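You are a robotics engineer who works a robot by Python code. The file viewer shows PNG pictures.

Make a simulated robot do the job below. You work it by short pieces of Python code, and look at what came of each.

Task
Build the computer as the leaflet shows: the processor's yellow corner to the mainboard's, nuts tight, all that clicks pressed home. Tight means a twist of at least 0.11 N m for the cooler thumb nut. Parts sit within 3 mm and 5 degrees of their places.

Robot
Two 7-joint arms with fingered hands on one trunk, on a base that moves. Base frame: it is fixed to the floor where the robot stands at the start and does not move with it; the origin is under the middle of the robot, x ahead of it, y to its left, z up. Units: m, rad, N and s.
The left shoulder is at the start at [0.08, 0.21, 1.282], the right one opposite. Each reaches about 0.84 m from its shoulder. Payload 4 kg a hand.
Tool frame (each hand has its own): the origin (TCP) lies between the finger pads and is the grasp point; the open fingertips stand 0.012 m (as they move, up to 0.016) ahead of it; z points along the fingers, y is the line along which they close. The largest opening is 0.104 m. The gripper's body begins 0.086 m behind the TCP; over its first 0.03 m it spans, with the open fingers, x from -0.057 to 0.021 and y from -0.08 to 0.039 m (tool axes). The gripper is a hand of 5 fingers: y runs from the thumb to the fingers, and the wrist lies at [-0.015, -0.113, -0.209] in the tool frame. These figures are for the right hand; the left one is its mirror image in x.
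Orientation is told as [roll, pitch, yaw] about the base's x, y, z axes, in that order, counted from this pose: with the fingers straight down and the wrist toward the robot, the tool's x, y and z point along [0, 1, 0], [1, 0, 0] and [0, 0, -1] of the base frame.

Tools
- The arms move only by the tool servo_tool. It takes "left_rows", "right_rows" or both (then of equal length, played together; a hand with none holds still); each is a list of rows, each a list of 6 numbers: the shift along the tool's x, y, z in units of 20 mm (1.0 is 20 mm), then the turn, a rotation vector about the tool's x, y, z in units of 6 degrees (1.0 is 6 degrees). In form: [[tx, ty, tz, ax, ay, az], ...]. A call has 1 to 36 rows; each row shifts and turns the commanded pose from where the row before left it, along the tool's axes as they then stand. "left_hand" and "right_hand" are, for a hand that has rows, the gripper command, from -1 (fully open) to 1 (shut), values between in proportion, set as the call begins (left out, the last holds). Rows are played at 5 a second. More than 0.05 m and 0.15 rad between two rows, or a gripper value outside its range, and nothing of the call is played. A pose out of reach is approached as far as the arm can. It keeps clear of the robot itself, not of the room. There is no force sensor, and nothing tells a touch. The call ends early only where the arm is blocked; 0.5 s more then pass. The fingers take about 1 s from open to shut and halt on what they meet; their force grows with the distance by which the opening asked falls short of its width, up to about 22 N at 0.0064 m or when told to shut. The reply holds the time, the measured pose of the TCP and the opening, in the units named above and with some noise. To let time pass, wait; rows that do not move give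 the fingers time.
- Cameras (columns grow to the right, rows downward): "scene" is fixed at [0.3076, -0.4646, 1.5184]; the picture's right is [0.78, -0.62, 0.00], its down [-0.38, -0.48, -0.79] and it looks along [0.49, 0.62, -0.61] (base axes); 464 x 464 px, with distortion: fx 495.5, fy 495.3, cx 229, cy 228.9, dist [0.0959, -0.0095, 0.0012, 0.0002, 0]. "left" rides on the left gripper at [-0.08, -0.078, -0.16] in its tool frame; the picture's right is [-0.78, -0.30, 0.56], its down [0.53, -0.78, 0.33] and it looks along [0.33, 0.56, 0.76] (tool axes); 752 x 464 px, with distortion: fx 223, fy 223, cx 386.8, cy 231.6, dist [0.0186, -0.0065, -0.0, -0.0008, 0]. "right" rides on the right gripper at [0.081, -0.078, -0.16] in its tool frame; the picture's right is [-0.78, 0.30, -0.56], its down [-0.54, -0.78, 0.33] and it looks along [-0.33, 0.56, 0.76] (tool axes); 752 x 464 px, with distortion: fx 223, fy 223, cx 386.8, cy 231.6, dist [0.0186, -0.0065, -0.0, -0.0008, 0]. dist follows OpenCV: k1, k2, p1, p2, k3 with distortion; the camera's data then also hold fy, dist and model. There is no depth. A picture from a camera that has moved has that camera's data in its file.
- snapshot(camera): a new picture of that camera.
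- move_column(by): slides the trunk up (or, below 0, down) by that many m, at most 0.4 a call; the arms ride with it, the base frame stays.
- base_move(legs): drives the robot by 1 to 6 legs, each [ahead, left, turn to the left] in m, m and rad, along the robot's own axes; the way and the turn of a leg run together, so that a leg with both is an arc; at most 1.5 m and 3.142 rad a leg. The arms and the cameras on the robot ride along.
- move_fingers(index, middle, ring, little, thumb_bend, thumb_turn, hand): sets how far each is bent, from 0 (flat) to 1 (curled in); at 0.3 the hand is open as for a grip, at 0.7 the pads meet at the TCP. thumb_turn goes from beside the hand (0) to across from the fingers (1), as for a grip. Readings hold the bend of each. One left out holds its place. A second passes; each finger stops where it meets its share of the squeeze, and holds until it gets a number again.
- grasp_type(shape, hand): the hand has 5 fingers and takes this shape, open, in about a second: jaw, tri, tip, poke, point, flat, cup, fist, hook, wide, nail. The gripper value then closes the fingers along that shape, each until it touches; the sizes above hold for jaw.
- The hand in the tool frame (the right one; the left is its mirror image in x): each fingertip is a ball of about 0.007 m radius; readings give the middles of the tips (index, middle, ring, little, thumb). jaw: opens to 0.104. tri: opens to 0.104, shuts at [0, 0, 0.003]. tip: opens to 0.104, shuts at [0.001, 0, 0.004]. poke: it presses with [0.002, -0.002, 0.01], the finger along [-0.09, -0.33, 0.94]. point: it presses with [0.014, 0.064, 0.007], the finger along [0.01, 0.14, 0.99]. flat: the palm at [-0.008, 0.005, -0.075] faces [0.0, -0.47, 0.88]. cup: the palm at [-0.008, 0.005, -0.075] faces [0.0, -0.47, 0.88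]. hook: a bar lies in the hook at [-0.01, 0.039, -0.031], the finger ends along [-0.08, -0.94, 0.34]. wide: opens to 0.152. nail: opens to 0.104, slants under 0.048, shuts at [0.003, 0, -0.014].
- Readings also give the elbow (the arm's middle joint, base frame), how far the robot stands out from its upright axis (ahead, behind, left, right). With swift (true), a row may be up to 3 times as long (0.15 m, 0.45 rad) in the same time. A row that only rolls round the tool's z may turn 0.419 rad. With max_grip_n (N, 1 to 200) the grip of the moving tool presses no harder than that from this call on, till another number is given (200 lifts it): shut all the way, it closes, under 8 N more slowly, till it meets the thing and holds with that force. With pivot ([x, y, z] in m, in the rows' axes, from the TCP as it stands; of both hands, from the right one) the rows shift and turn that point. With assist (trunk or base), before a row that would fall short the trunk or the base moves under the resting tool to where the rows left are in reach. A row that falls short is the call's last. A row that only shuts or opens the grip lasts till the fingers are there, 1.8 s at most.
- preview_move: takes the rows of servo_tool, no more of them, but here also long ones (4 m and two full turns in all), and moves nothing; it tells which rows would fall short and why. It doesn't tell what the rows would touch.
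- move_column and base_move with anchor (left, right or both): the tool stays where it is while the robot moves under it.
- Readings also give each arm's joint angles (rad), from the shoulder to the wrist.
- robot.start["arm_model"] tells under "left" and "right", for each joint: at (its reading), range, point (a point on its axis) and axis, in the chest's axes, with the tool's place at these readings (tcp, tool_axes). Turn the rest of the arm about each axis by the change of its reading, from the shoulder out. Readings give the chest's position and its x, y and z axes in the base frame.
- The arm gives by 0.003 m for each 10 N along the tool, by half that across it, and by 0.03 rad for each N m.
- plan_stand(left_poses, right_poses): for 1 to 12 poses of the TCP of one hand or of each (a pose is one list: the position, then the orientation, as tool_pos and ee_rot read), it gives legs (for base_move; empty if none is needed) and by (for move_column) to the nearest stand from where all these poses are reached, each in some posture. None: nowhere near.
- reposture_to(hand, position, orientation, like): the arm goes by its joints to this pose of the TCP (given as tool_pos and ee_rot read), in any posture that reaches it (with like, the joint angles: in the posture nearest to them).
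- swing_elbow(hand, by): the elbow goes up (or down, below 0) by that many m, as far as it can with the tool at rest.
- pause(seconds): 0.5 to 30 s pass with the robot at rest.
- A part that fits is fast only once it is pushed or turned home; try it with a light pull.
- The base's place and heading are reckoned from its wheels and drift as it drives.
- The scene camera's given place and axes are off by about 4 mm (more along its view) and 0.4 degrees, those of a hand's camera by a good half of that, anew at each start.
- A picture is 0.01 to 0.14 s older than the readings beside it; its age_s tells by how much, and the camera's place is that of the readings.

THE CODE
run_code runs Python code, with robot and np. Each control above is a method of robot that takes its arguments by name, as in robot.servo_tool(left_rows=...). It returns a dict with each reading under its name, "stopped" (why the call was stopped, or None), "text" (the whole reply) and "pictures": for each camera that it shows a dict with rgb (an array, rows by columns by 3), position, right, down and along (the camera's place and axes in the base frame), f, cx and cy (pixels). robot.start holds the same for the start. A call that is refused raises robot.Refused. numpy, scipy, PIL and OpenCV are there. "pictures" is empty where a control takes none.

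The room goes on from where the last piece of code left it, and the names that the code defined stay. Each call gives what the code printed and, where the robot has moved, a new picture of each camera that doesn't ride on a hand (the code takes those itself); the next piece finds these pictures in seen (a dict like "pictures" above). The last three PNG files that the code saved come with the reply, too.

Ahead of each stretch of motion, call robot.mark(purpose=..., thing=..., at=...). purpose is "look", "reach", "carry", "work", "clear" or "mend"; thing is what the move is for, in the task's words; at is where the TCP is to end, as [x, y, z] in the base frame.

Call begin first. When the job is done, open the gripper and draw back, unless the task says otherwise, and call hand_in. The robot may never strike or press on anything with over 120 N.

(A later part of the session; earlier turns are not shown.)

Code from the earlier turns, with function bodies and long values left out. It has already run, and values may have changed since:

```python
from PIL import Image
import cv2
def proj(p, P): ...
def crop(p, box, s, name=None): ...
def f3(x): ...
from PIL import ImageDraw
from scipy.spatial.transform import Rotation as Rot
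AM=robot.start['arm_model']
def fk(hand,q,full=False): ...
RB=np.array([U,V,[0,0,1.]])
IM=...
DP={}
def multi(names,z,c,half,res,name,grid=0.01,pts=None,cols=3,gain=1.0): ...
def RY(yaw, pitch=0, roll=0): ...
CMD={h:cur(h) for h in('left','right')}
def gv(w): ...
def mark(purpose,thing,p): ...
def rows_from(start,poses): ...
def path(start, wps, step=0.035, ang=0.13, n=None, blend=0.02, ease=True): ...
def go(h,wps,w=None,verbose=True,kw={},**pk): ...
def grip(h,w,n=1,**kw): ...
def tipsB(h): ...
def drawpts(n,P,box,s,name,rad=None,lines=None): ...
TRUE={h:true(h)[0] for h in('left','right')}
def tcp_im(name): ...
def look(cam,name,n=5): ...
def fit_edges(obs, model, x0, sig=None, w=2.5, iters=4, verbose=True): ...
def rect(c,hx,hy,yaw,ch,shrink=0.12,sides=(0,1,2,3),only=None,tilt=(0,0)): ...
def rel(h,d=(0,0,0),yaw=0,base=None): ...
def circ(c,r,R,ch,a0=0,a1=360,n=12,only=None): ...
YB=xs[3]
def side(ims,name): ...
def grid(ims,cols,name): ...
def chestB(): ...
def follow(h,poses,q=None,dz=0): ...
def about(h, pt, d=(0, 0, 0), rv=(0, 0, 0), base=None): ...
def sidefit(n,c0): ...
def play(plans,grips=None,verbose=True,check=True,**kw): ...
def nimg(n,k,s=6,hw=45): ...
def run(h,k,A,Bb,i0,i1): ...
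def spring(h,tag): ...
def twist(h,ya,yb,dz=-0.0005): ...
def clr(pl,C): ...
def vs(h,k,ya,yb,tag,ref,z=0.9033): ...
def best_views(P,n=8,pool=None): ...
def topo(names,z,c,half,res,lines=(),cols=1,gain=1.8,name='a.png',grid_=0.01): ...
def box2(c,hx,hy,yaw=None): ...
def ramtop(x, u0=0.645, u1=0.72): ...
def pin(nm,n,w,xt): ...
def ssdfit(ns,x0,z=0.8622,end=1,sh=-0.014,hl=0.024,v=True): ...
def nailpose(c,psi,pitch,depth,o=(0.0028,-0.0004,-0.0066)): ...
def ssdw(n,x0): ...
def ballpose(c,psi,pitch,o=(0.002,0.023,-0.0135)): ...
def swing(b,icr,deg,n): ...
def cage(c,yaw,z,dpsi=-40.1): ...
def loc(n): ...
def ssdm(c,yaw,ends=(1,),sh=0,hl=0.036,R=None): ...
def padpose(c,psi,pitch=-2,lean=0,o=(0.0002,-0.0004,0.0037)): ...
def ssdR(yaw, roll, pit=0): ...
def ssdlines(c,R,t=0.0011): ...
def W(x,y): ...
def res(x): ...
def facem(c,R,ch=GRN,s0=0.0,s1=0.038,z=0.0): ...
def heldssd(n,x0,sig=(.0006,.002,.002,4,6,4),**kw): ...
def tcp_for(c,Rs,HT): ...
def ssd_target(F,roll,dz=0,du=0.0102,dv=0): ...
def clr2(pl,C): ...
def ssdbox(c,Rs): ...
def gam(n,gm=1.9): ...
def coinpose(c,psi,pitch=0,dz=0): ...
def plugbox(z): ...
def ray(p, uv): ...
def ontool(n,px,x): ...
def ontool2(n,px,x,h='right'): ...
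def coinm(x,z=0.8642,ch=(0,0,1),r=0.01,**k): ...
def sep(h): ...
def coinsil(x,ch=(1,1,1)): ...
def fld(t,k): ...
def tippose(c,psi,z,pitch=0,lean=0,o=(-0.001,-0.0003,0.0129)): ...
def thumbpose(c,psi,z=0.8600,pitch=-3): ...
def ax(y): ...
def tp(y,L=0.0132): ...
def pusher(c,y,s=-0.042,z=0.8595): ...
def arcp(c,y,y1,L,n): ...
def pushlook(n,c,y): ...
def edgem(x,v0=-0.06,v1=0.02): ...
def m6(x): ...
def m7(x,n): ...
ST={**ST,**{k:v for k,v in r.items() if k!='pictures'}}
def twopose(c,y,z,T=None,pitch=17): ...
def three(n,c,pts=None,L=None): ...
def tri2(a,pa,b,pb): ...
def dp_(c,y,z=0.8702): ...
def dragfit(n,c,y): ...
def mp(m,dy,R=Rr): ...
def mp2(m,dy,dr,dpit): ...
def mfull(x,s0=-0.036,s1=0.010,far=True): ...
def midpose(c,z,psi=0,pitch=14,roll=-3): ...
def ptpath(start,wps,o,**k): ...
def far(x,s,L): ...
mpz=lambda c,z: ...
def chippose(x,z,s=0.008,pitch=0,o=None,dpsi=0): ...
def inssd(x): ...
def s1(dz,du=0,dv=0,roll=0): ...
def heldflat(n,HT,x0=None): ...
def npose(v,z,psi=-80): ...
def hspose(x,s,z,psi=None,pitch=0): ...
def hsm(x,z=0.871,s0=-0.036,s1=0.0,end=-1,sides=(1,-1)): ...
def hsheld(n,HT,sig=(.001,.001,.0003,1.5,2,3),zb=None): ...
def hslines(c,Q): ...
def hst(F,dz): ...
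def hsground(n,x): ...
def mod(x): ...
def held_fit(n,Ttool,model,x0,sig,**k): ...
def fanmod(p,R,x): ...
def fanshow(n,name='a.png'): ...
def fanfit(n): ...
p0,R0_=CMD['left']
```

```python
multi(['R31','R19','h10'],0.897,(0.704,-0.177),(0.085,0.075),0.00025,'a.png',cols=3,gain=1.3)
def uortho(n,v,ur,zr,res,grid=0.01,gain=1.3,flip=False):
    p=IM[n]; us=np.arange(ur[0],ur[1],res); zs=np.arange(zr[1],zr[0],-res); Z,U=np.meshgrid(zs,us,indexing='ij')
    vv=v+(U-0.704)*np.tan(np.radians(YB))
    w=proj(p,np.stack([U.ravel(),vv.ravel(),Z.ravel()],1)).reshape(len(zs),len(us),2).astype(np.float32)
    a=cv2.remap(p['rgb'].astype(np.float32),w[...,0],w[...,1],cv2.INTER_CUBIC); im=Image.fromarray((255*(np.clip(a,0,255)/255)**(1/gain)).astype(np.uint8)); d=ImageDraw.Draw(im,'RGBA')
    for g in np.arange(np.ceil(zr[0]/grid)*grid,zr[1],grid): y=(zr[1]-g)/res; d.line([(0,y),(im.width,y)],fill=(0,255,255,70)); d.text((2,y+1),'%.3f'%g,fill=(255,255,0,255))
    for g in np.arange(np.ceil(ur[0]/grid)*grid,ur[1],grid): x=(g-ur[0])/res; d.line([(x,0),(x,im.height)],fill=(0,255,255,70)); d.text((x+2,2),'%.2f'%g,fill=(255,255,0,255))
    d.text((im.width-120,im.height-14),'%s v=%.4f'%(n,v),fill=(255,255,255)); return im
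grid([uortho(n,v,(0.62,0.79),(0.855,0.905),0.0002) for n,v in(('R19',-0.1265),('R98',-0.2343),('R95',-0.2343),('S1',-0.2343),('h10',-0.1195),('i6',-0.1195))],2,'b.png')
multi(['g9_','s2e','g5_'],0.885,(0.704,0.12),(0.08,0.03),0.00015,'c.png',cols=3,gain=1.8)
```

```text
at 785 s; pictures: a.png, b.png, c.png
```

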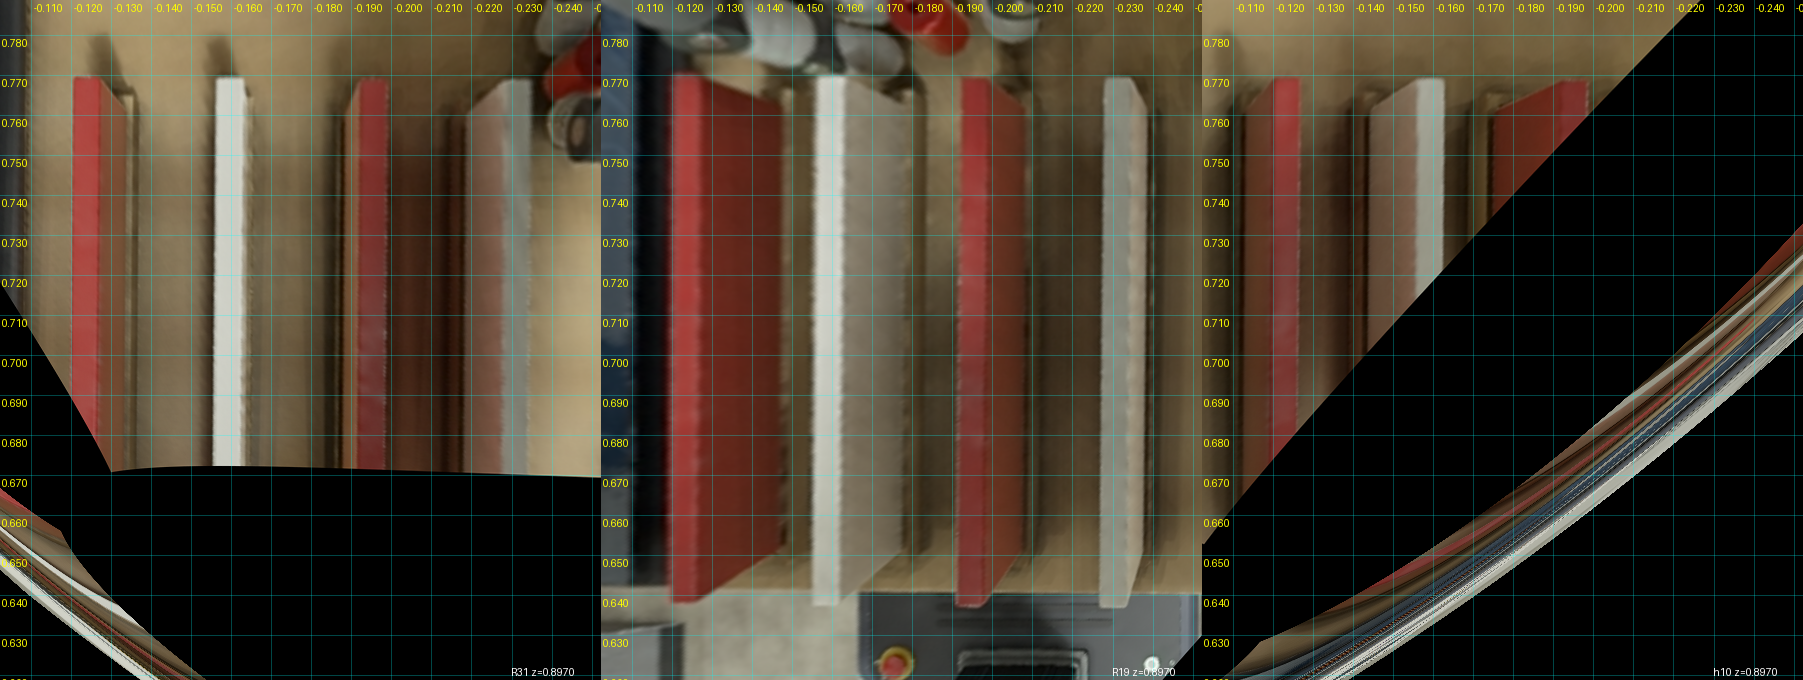

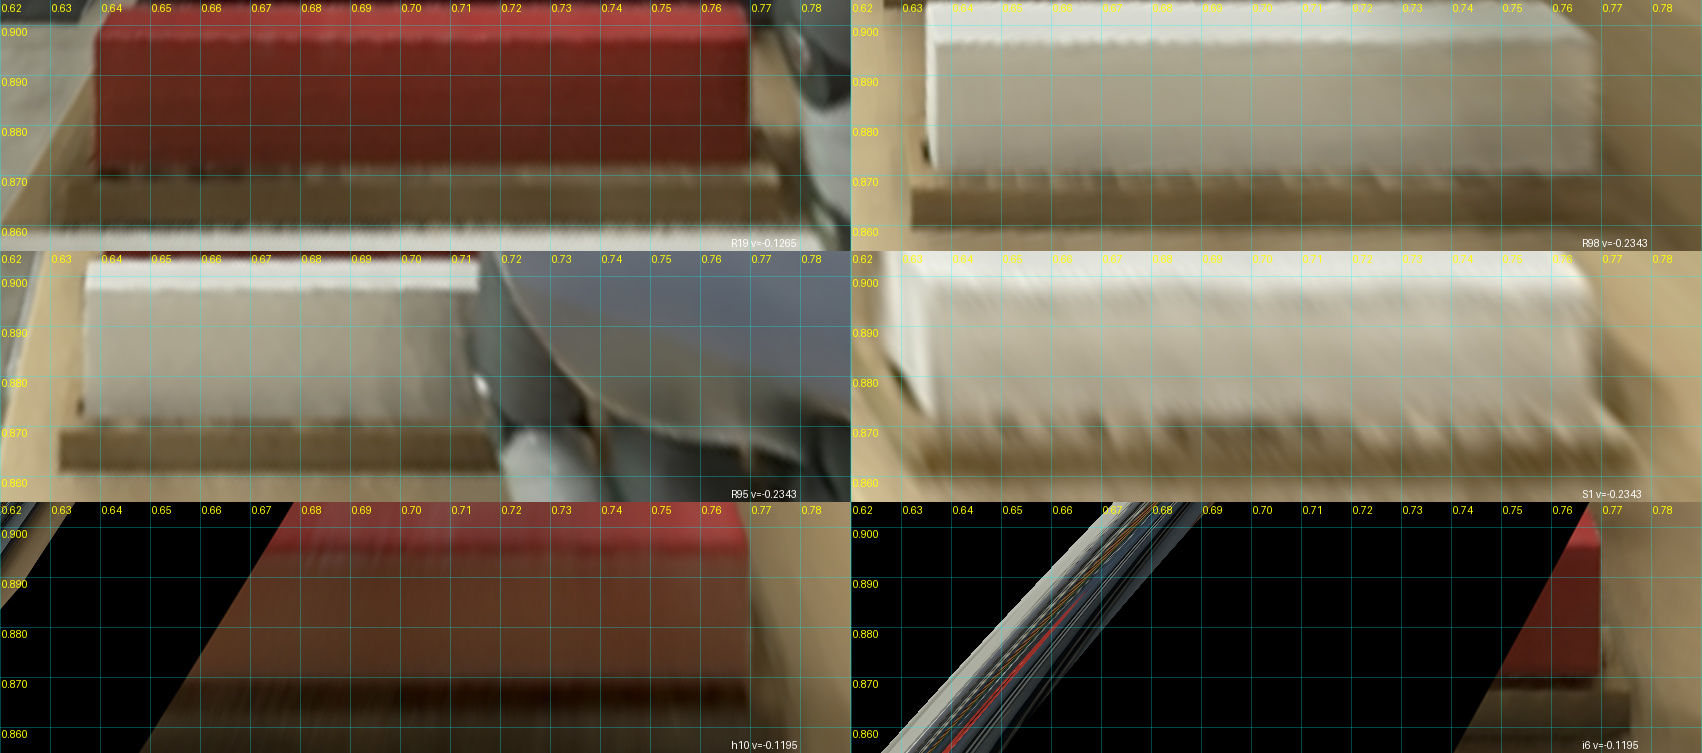

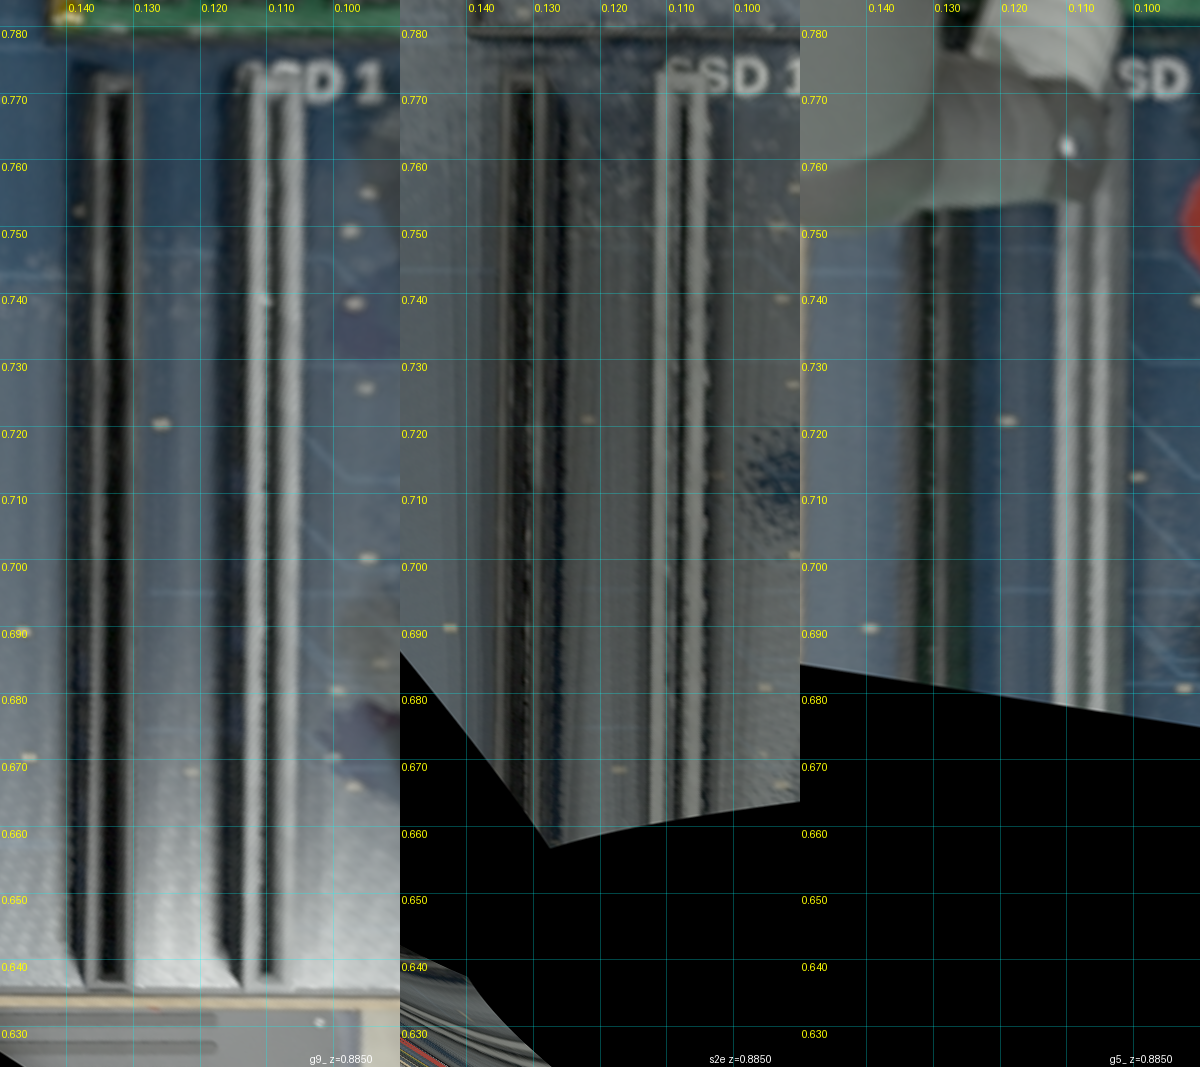

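```python
G=(0.33,0.33,0.33)
def slotmod(x):
    c=np.array(x[:3]); E=rect(c,x[4],x[5],x[3],G,shrink=0.1,sides=(2,3))+rect(c,x[4],x[5]*0.7,x[3],G,shrink=0.1,sides=(0,1))
    E+=rect(c,x[6],x[7],x[3],tuple(-np.array(G)),shrink=0.1,sides=(2,3))
    return E
def has(n): return n in IM and n in DP
for n in('j0','j1','j2','j3','j4','j5','j6'): 
    if n not in DP: loc(n)
obsL=['g9_','g10_','g11_','s2e','s2d','g5_','g7_','j0','j3']
xl=fit_edges(obsL,slotmod,[0.704,0.1085,0.883,-0.5,0.0688,0.0035,0.0665,0.0014],sig=[.002,.002,.003,.5,.002,.001,1e-5,.001],w=1.5)
obsR=['h6','h9','h5','h10','h3','R67','i6','L770','j4','j6','s2c']
xr=fit_edges(obsR,slotmod,[0.7027,-0.0385,0.883,-0.5,0.0688,0.0035,0.0665,0.0014],sig=[.002,.002,.003,.5,.002,.001,1e-5,.001],w=1.5)
zt=float((xl[2]+xr[2])/2)
topo(['g9_','s2e','j0','g5_'],zt,(0.704,0.12),(0.08,0.025),0.00014,lines=[box2(xl[:3],xl[4],xl[5],xl[3])],cols=4,name='a.png')
topo(['h6','R67','L770','j6'],zt,(0.704,-0.051),(0.08,0.025),0.00014,lines=[box2(xr[:3],xr[4],xr[5],xr[3])],cols=4,name='b.png')
```

```text
fit [ 0.7056  0.1086  0.8836 -0.5838  0.0681  0.0038  0.0665  0.0014] sd [0.0001 0.     0.     0.0063 0.0001 0.     0.     0.    ] n 3949 rms 0.2568
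fit [ 0.7097 -0.0395  0.8835 -0.5902  0.0627  0.0038  0.0665  0.0013] sd [0.0001 0.     0.     0.0068 0.0001 0.     0.     0.    ] n 4435 rms 0.2595
at 785 s; pictures: a.png, b.png
```

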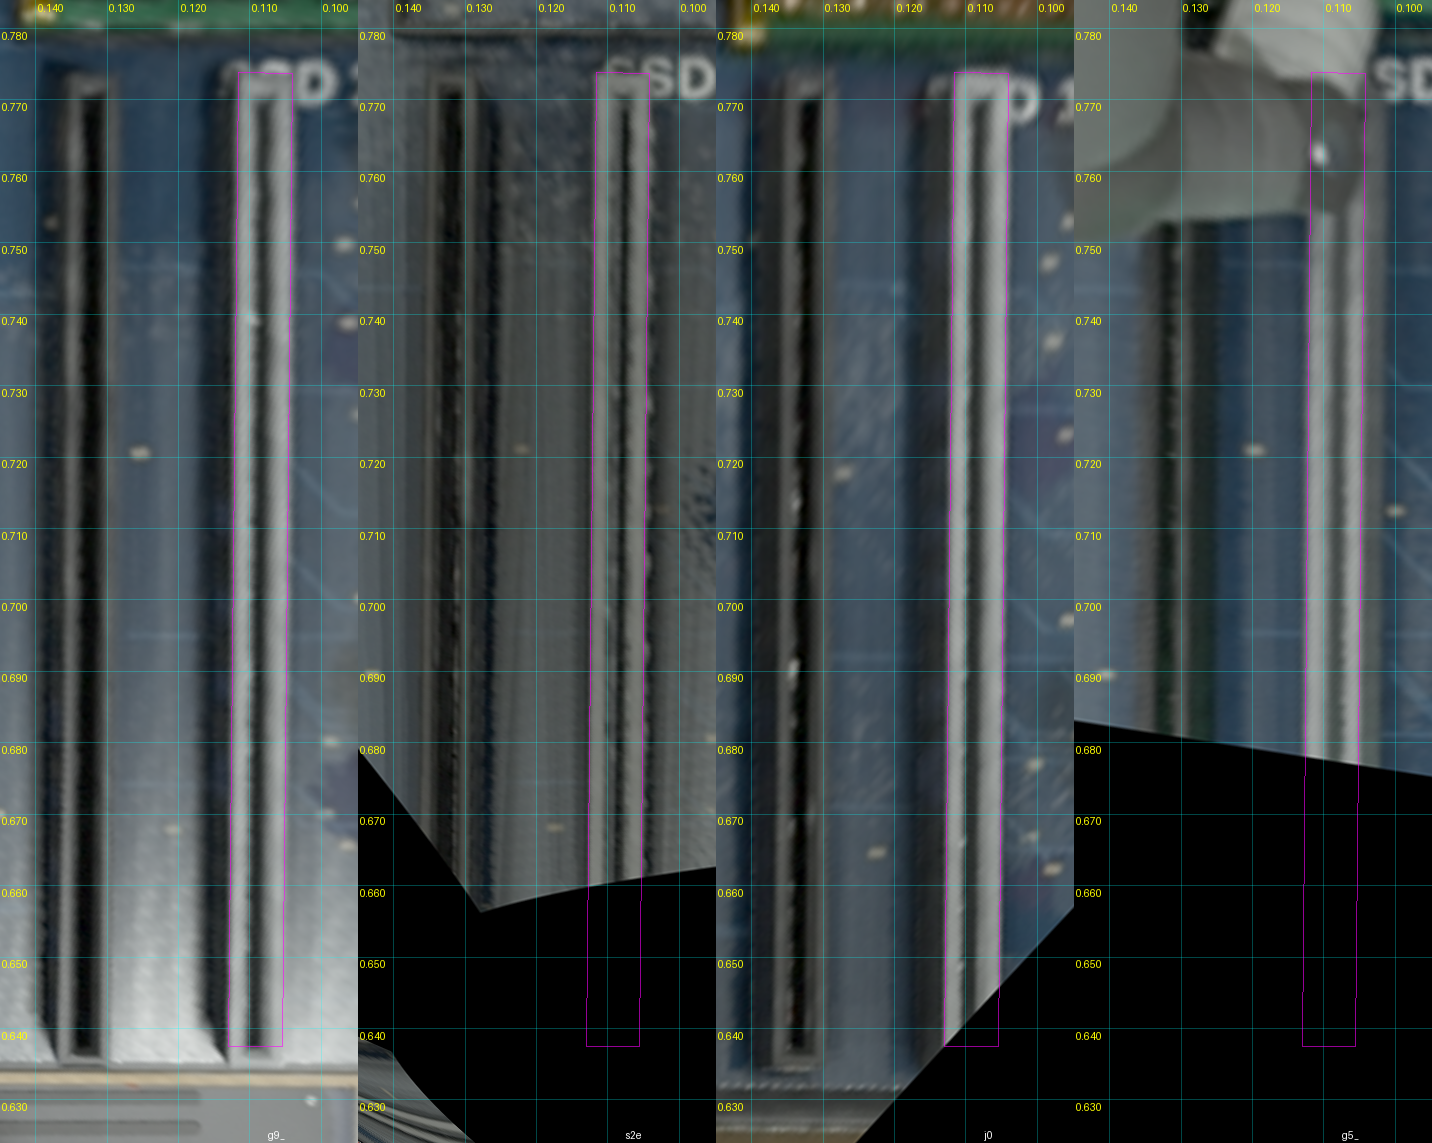

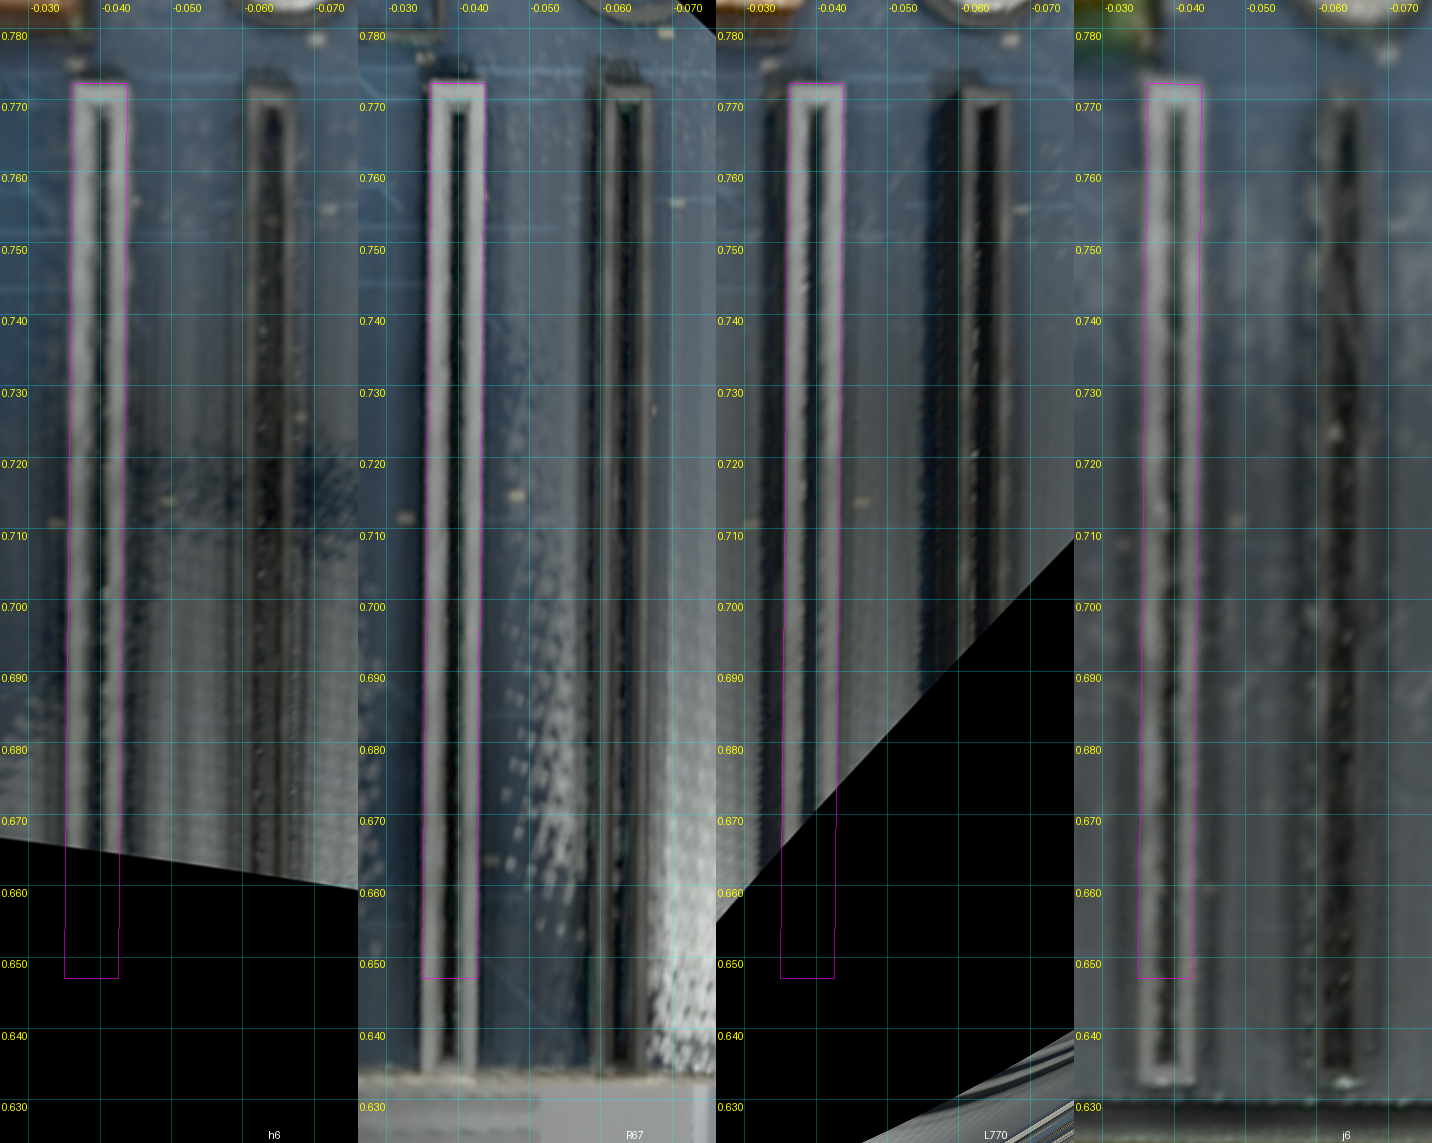

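```python
YS=-0.585
def SLOT(b): return np.array([0.7033,0.03455,0.8835])+Rot.from_euler('z',YS,degrees=True).apply([0,b,0])
print([f3(SLOT(b)) for b in(0.098,0.074,-0.074,-0.098)])
c,Rc_=chestB()
for h in('left','right'):
    q=np.array(ST[h+'_joints'] if h+'_joints' in ST else ST[[k for k in ST if k.startswith(h) and 'joint' in k][0]]); J=fk(h,q,True)[2]
    print(h,np.round(q,2),[f3(c+Rc_@j) for j in J])
    print([j['range'] for j in robot.start['arm_model'][h]['joints']] if 'joints' in robot.start['arm_model'][h] else robot.start['arm_model'][h].keys())
print([k for k in ST])
```

```text
[array([0.7043, 0.1325, 0.8835]), array([0.7041, 0.1085, 0.8835]), array([ 0.7025, -0.0394,  0.8835]), array([ 0.7023, -0.0634,  0.8835])]
left [-0.28  0.38 -0.4   1.73 -0.25 -1.57  0.63] [array([0.31  , 0.2412, 1.3529]), array([0.31  , 0.2412, 1.2829]), array([0.342 , 0.2321, 1.1992]), array([0.4026, 0.2231, 0.9974]), array([0.4553, 0.1703, 1.061 ]), array([0.5871, 0.0497, 1.1596]), array([0.6292, 0.0495, 1.1036])]
dict_keys(['at', 'range', 'point', 'axis', 'slides', 'tcp', 'tool_axes'])
right [-0.28  0.87  1.17  2.03  0.01 -1.95 -1.1 ] [array([ 0.3092, -0.1788,  1.3525]), array([ 0.3092, -0.1787,  1.2825]), array([ 0.3753, -0.1599,  1.2244]), array([ 0.5197, -0.0996,  1.0829]), array([ 0.5131, -0.1755,  1.1447]), array([ 0.5364, -0.344 ,  1.2572]), array([ 0.5908, -0.3341,  1.2144])]
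dict_keys(['at', 'range', 'point', 'axis', 'slides', 'tcp', 'tool_axes'])
['stopped', 'text', 't', 'left_tool_pos', 'left_ee_rot', 'left_gripper_width', 'left_shape', 'left_bend', 'left_fingertips', 'left_joint angles', 'left_elbow', 'right_tool_pos', 'right_ee_rot', 'right_gripper_width', 'right_shape', 'right_bend', 'right_fingertips', 'right_joint angles', 'right_elbow', 'trunk travel left (down, up)', 'robot x, y, heading', 'stands out', 'chest position', 'chest axes', 'pictures', "left joints allow a turn about the tool's z of", "right joints allow a turn about the tool's z of", 'left hand out of reach, approached as far as the arm can', 'taken']
at 785 s; pictures: none, as the robot has not moved
```

```python
print(AM['left']['range'],AM['right']['range'])
W=(0.33,0.33,0.33); RC=(0.8,-0.3,-0.3)
STK={}
for nm,v,ch in(('r1',-0.1235,(0.6,0,0)),('w1',-0.1595,W),('r2',-0.1955,(0.6,0,0)),('w2',-0.2312,W)):
    def m(x): return rect(x[:3],x[4],x[5],x[3],ch,shrink=0.1,sides=(2,3))+rect(x[:3],x[4],x[5]*0.7,x[3],ch,shrink=0.1,sides=(0,1))
    STK[nm]=fit_edges(['R31','R30','R19','R21','h10','h8'],m,[0.7035,v,0.897,-0.4,0.0663,0.0035],sig=[.002,.002,.002,.5,.0003,.0005],w=1.5)
RLf=RY(-90+YS,-2.5); RRt=RY(90+YS,-2.5)
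def chk(h,wps):
    pl=path(CMD[h],wps); s,q,el=follow(h,pl); print(h,len(pl),s,q,el); return pl
chk('left',[([0.703,0.0,0.99],RY(-20)),([0.7035,-0.1235,0.95],RLf),([0.7035,-0.1235,0.895],RLf)])
chk('left',[([0.703,0.0,0.99],RY(-20)),([0.7035,-0.1595,0.95],RLf),([0.7035,-0.1595,0.895],RLf)])
chk('left',[([0.703,0.0,0.99],RY(-20)),([0.7035,-0.1595,0.95],RLf),([0.7035,0.1325,0.905],RLf)])
chk('right',[([0.70,-0.33,1.0],RRt)])
chk('right',[([0.70,-0.33,1.0],RRt),([0.7035,-0.23,0.895],RRt)])
chk('right',[([0.70,-0.33,1.0],RRt),([0.7035,-0.04,0.905],RRt)]);
```

```text
[[-1.8675, 1.8675], [-1.15192, 2.16421], [-2.56563, 2.56563], [0.03491, 2.56563], [-2.86234, 2.86234], [-2.00713, 2.00713], [-3.00197, 3.00197]] [[-1.8675, 1.8675], [-1.15192, 2.16421], [-2.56563, 2.56563], [0.03491, 2.56563], [-2.86234, 2.86234], [-2.00713, 2.00713], [-3.00197, 3.00197]]
fit [ 0.703  -0.1228  0.8969 -0.5426  0.066   0.0033] sd [0.0001 0.     0.     0.0123 0.0001 0.    ] n 1102 rms 0.2875
fit [ 0.7035 -0.16    0.8988 -0.4975  0.0655  0.0034] sd [0.     0.     0.     0.0185 0.     0.    ] n 633 rms 0.2137
fit [ 0.7034 -0.1949  0.8978 -0.6813  0.0657  0.0032] sd [0.     0.     0.     0.0193 0.     0.    ] n 737 rms 0.2896
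fit [ 0.7035 -0.2305  0.8973 -0.5158  0.0662  0.0033] sd [0.0001 0.     0.     0.018  0.0001 0.    ] n 1474 rms 0.375
left 16 ................ [-0.31  0.75 -0.46  0.98  0.86 -1.24 -0.96] [0.4943 0.192  1.0504]
left 16 ................ [-0.4   0.82 -0.46  0.86  0.87 -1.18 -0.93] [0.504  0.1697 1.0646]
left 23 ....................... [ 0.28  0.52 -0.37  1.34  0.89 -1.72 -1.34] [0.4362 0.2857 1.0136]
right 13 ............. [ 0.93  0.97 -0.69  1.08  1.31 -1.99 -1.6 ] [ 0.4417 -0.3776  1.1   ]
right 17 ................. [ 0.83  0.7  -0.77  1.16  1.17 -1.74 -1.59] [ 0.4229 -0.323   1.0444]
right 22 ...................... [ 0.49  0.63 -0.85  1.35  1.1  -1.51 -1.17] [ 0.4471 -0.2701  1.0314]
at 785 s; pictures: none, as the robot has not moved
```

```python
p0,R0_=CMD['left']
mark('clear','fan',p0+[0,0,0.03])
pr=path(CMD['right'],[([0.70,-0.335,1.0],RRt)],n=15)
pl1=[(p0,R0_),(p0+[0,0,0.001],R0_),(p0+[0,0,0.008],R0_),(p0+[0,-0.001,0.022],R0_),(p0+[0,-0.005,0.034],RY(-2))]
pl2=path(pl1[-1],[([0.7035,-0.07,0.985],RY(-55,-1)),([0.7035,-0.1225,0.95],RLf),([0.7035,-0.1225,0.922],RLf)],n=17)
t=robot.preview_move(left_rows=rows_from(CMD['left'],pl1+pl2),right_rows=rows_from(CMD['right'],pr+[pr[-1]]*7))['text']; print(t[:600])
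```

```text
every row is in reach
left fingertips at the last pose, as now bent (base frame): [[0.71, -0.056, 0.921], [0.728, -0.054, 0.919], [0.739, -0.011, 0.984], [0.75, -0.009, 0.989], [0.709, 0.011, 0.918]]
right fingertips at the last pose, as now bent (base frame): [[0.734, -0.215, 1.012], [0.748, -0.24, 1.044], [0.764, -0.241, 1.052], [0.775, -0.241, 1.058], [0.739, -0.256, 1.011]]
at 785 s; pictures: scene
```

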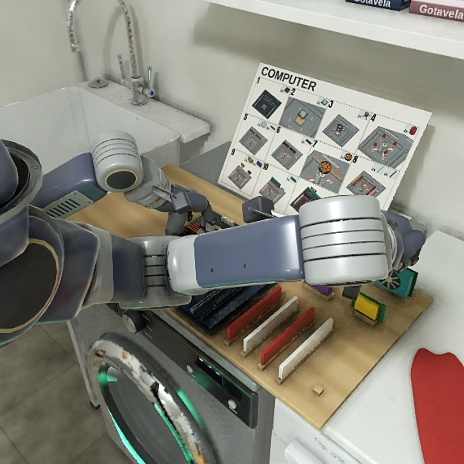

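```python
play({'left':pl1,'right':pr[:5]},{'left':gv(0.066)},max_grip_n=22)
mark('reach','red memory stick',[0.7035,-0.1225,0.895])
play({'left':pl2,'right':pr[5:]},{'left':gv(0.018)})
look('left','k0'); TRUE['left']=loc('k0'); print(f3(TRUE['left'][0]),np.round(np.degrees(Rot.from_matrix(TRUE['left'][1]@RLf.T).as_rotvec()),2)); print(f3(tipsB('left')))
def stickbox(c,R,H=0.0255):
    # c: centre of the top face
    T=np.array([[a*0.0662,b*0.0035,0] for a,b in((1,1),(1,-1),(-1,-1),(-1,1),(1,1))]); Bm=T-[0,0,H]
    return [c+T@R.T,c+Bm@R.T]+[c+np.array([T[i],Bm[i]])@R.T for i in range(4)]
RS=Rot.from_euler('z',-0.55,degrees=True).as_matrix()
SP={'r1':np.array([0.7035,-0.1228,0.897]),'w1':np.array([0.7035,-0.1588,0.897]),'r2':np.array([0.7035,-0.1948,0.897]),'w2':np.array([0.7035,-0.2307,0.897])}
gam('k0',1.3); drawpts('_g',None,(0,0,752,464),2,'a.png',lines=[stickbox(c,RS)[0] for c in SP.values()])
print(f3(RB@np.array(ST['right_elbow'])),f3(RB@np.array(ST['left_elbow'])))
```

```text
left pos [0.7032 0.0293 0.9843] rpy [-0.2   0.12 -1.98] w 0.0687 cmd-meas [-0.6 -0.1 -1. ] [ 0.19 -0.12 -0.02] t 787.0
right pos [ 0.6977 -0.3111  1.0562] rpy [ -1.77 -11.52  35.15] w 0.0255 cmd-meas [2.3 0.3 3.8] [-0.29  0.09 -0.17] t 787.0
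left pos [ 0.7043 -0.1238  0.9223] rpy [ -0.17  -2.32 -90.66] w 0.0164 cmd-meas [-0.8  1.3 -0.3] [-0.18 -0.17  0.08] t 791.3
right pos [ 0.6986 -0.3349  0.9964] rpy [-4.000e-02 -2.630e+00  8.951e+01] w 0.0255 cmd-meas [ 1.4 -0.1  3.6] [-0.13  0.04 -0.1 ] t 791.3
[ 0.7048 -0.1233  0.9219] [ 0.19  0.18 -0.12]
[[ 0.6962 -0.139   0.9192]
 [ 0.7137 -0.1398  0.9188]
 [ 0.7303 -0.1151  0.9774]
 [ 0.7405 -0.1124  0.9831]
 [ 0.7056 -0.1063  0.9176]]
[ 0.4435 -0.3732  1.0949] [0.4989 0.1911 1.0538]
at 791 s; pictures: scene, a.png
```

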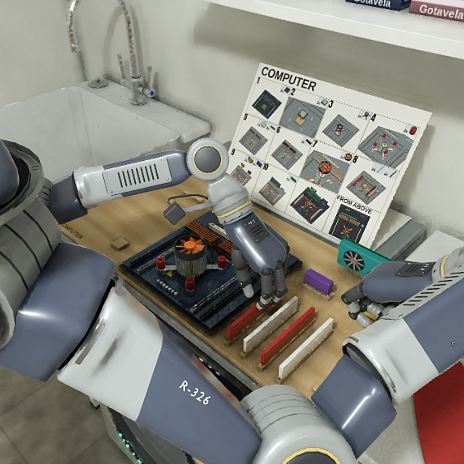

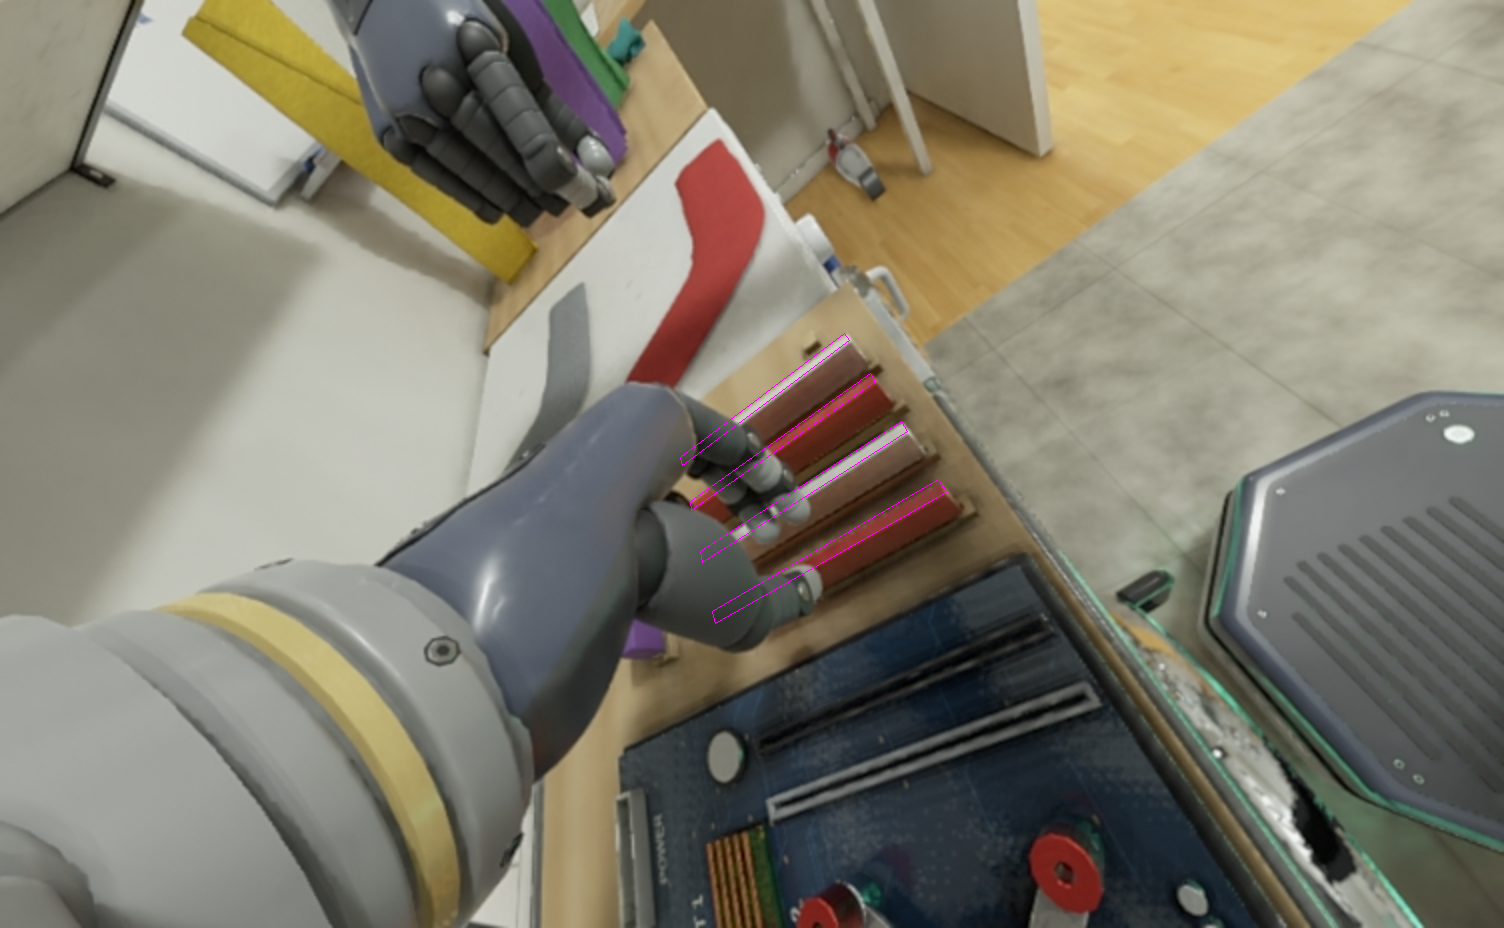

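```python
rows=[]
for n,p in IM.items():
    if 'tips' not in p or p.get('cam')=='scene': continue
    h=p.get('cam'); T_=p['tips'][h]
    if abs(abs(T_[0,0])-0.009)<0.002 and T_[1,2]>0 and T_[0,1]-T_[4,1]<0.05 and T_[2,2]<-0.03:
        rows.append((h,round((T_[0,1]+T_[1,1])/2-T_[4,1],4),round(((T_[0,2]+T_[1,2])/2-T_[4,2])*1e3,1),round((T_[0,1]-T_[1,1])*1e3,1),n))
for h in('left','right'):
    A=np.array([r[1:4] for r in rows if r[0]==h])
    for lo,hi in((0,0.017),(0.017,0.024),(0.024,0.03),(0.03,0.036),(0.036,0.05)):
        m=(A[:,0]>=lo)&(A[:,0]<hi)
        if m.any(): print(h,lo,hi,m.sum(),np.round(A[m].mean(0),4),np.round(A[m].std(0),4))
print(ST['left_fingertips'])
for i in range(3): print(robot.snapshot(camera='left').get('left_fingertips'))
```

```text
left 0 0.017 5 [0.0139 0.1    2.24  ] [0.0026 1.3986 2.3096]
left 0.017 0.024 25 [0.0199 1.132  0.488 ] [9.0000e-04 7.7500e-01 2.6281e+00]
left 0.03 0.036 17 [ 0.0332  1.1882 -0.7   ] [0.0012 0.6893 0.7623]
left 0.036 0.05 46 [ 0.0384  1.1152 -0.2391] [0.0032 0.5664 0.698 ]
right 0 0.017 16 [0.0135 0.9688 1.6125] [2.5000e-03 6.2720e-01 3.0114e+00]
right 0.017 0.024 38 [0.0204 1.0658 1.1947] [1.8000e-03 7.6920e-01 2.4633e+00]
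right 0.024 0.03 4 [0.0258 0.6    1.825 ] [1.0000e-03 2.3450e-01 2.4014e+00]
right 0.03 0.036 1 [0.0357 0.5    0.4   ] [0. 0. 0.]
right 0.036 0.05 46 [ 0.0376  1.0935 -0.0065] [0.0018 0.457  0.7464]
[[-0.0084, 0.0157, 0.0033], [0.0091, 0.0163, 0.0037], [0.0253, -0.0063, -0.0559], [0.0354, -0.0089, -0.0618], [0.0006, -0.0172, 0.0036]]
None
None
None
at 791 s; pictures: none, as the robot has not moved
```

```python
go('left',[rel('left',(-0.0008,0,-0.0285))],n=4)
look('left','k1'); TRUE['left']=loc('k1'); print(f3(TRUE['left'][0])); print(f3(tipsB('left')))
grip('left',0.0,n=2,max_grip_n=14)
look('left','k2'); TRUE['left']=loc('k2'); print(f3(TRUE['left'][0])); print(f3(tipsB('left')), ST['left_gripper_width'])
ims=[]
for n in('k1','k2'):
    gam(n,1.4); ims.append(drawpts('_g',None,(350,170,510,330),6,None,lines=stickbox(SP['r1'],RS)))
side(ims,'a.png')
```

```text
left pos [ 0.7046 -0.1243  0.8978] rpy [-5.000e-02 -2.810e+00 -9.067e+01] w 0.0166 cmd-meas [-1.9  1.8 -4.3] [ 0.31 -0.05  0.09] t 792.5
[ 0.7043 -0.1234  0.8974]
[[ 0.6957 -0.1391  0.8949]
 [ 0.713  -0.1385  0.8938]
 [ 0.7297 -0.1147  0.9529]
 [ 0.7399 -0.1119  0.9586]
 [ 0.7051 -0.1064  0.8929]]
left pos [ 0.7031 -0.123   0.8942] rpy [ -0.33  -2.55 -90.5 ] w 0.0023 cmd-meas [-0.4  0.5 -0.7] [ 0.05 -0.34 -0.07] t 794.0
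few marks ['power', 'd11']
[ 0.7031 -0.123   0.8942]
[[ 0.6938 -0.131   0.8914]
 [ 0.7124 -0.1316  0.8907]
 [ 0.7287 -0.114   0.9559]
 [ 0.7395 -0.113   0.9608]
 [ 0.7033 -0.1144  0.8912]] 0.0023
at 794 s; pictures: scene, a.png
```

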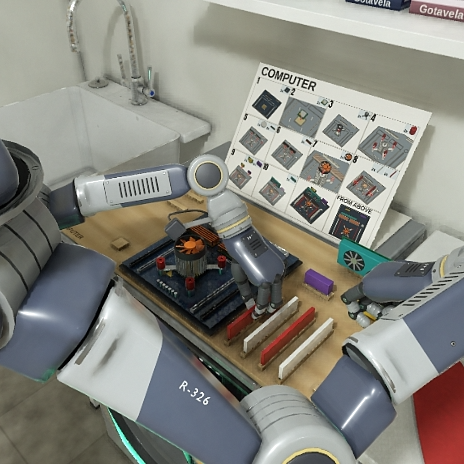

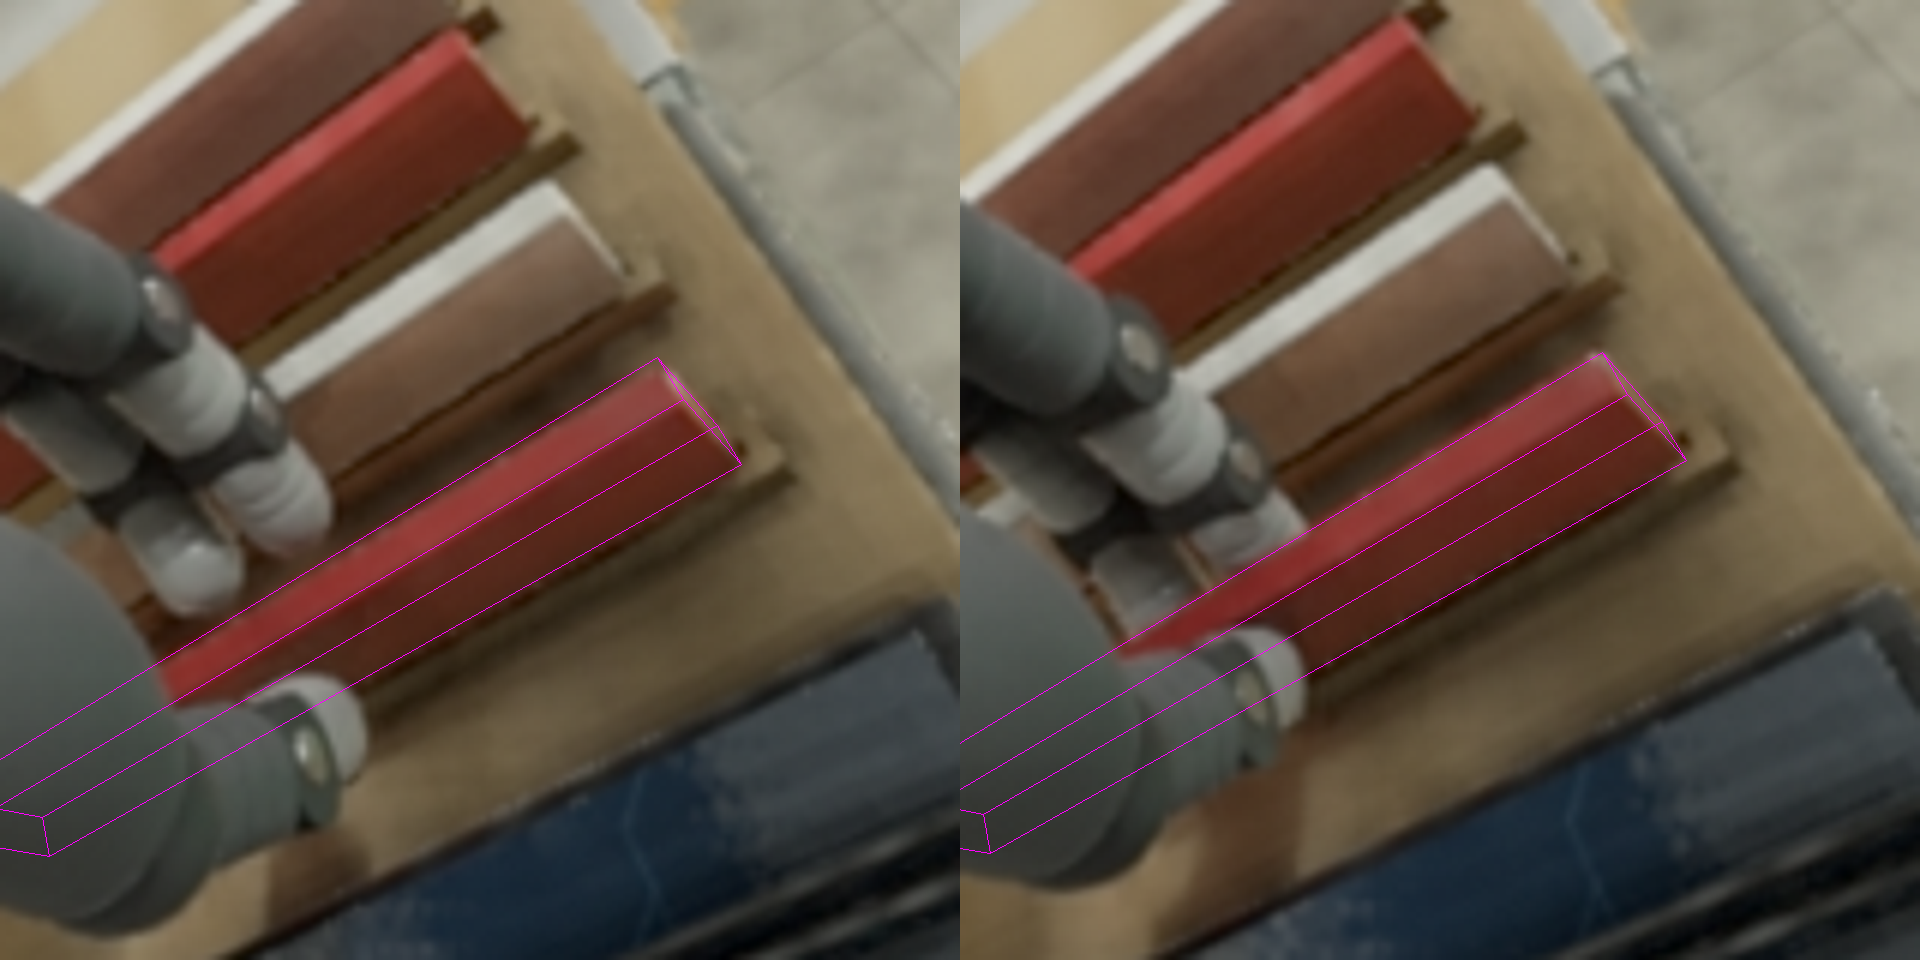

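```python
mark('carry','red memory stick',SLOT(0.074)+[0,0,0.023])
go('left',[rel('left',(0,0,0.03))],n=5)
look('left','k3'); look('scene','k3s'); TRUE['left']=loc('k3'); print(f3(TRUE['left'][0]),f3(CMD['left'][0]),ST['left_gripper_width'])
p,R=tcp_im('k2'); CT=R.T@(SP['r1']-p); RT=R.T@RS
p,R=tcp_im('k3')
gam('k3',1.4); a=drawpts('_g',None,(380,190,510,320),7,None,lines=stickbox(p+R@CT,R@RT)); b=crop(IM['_g'],(380,190,510,320),7)
side([a,b],'a.png'); drawpts('k3s',None,(200,250,350,400),7,'b.png',lines=[stickbox(c,RS)[0] for k,c in SP.items() if k!='r1'])
```

```text
left pos [ 0.7033 -0.1222  0.9231] rpy [ -0.35  -2.5  -90.53] w 0.0019 cmd-meas [-0.6 -0.3  0.4] [-0.   -0.35 -0.04] t 795.5
few marks ['power', 'd11']
[ 0.7033 -0.1222  0.9231] [ 0.7027 -0.1225  0.9235] 0.0019
at 795 s; pictures: scene, a.png, b.png
```

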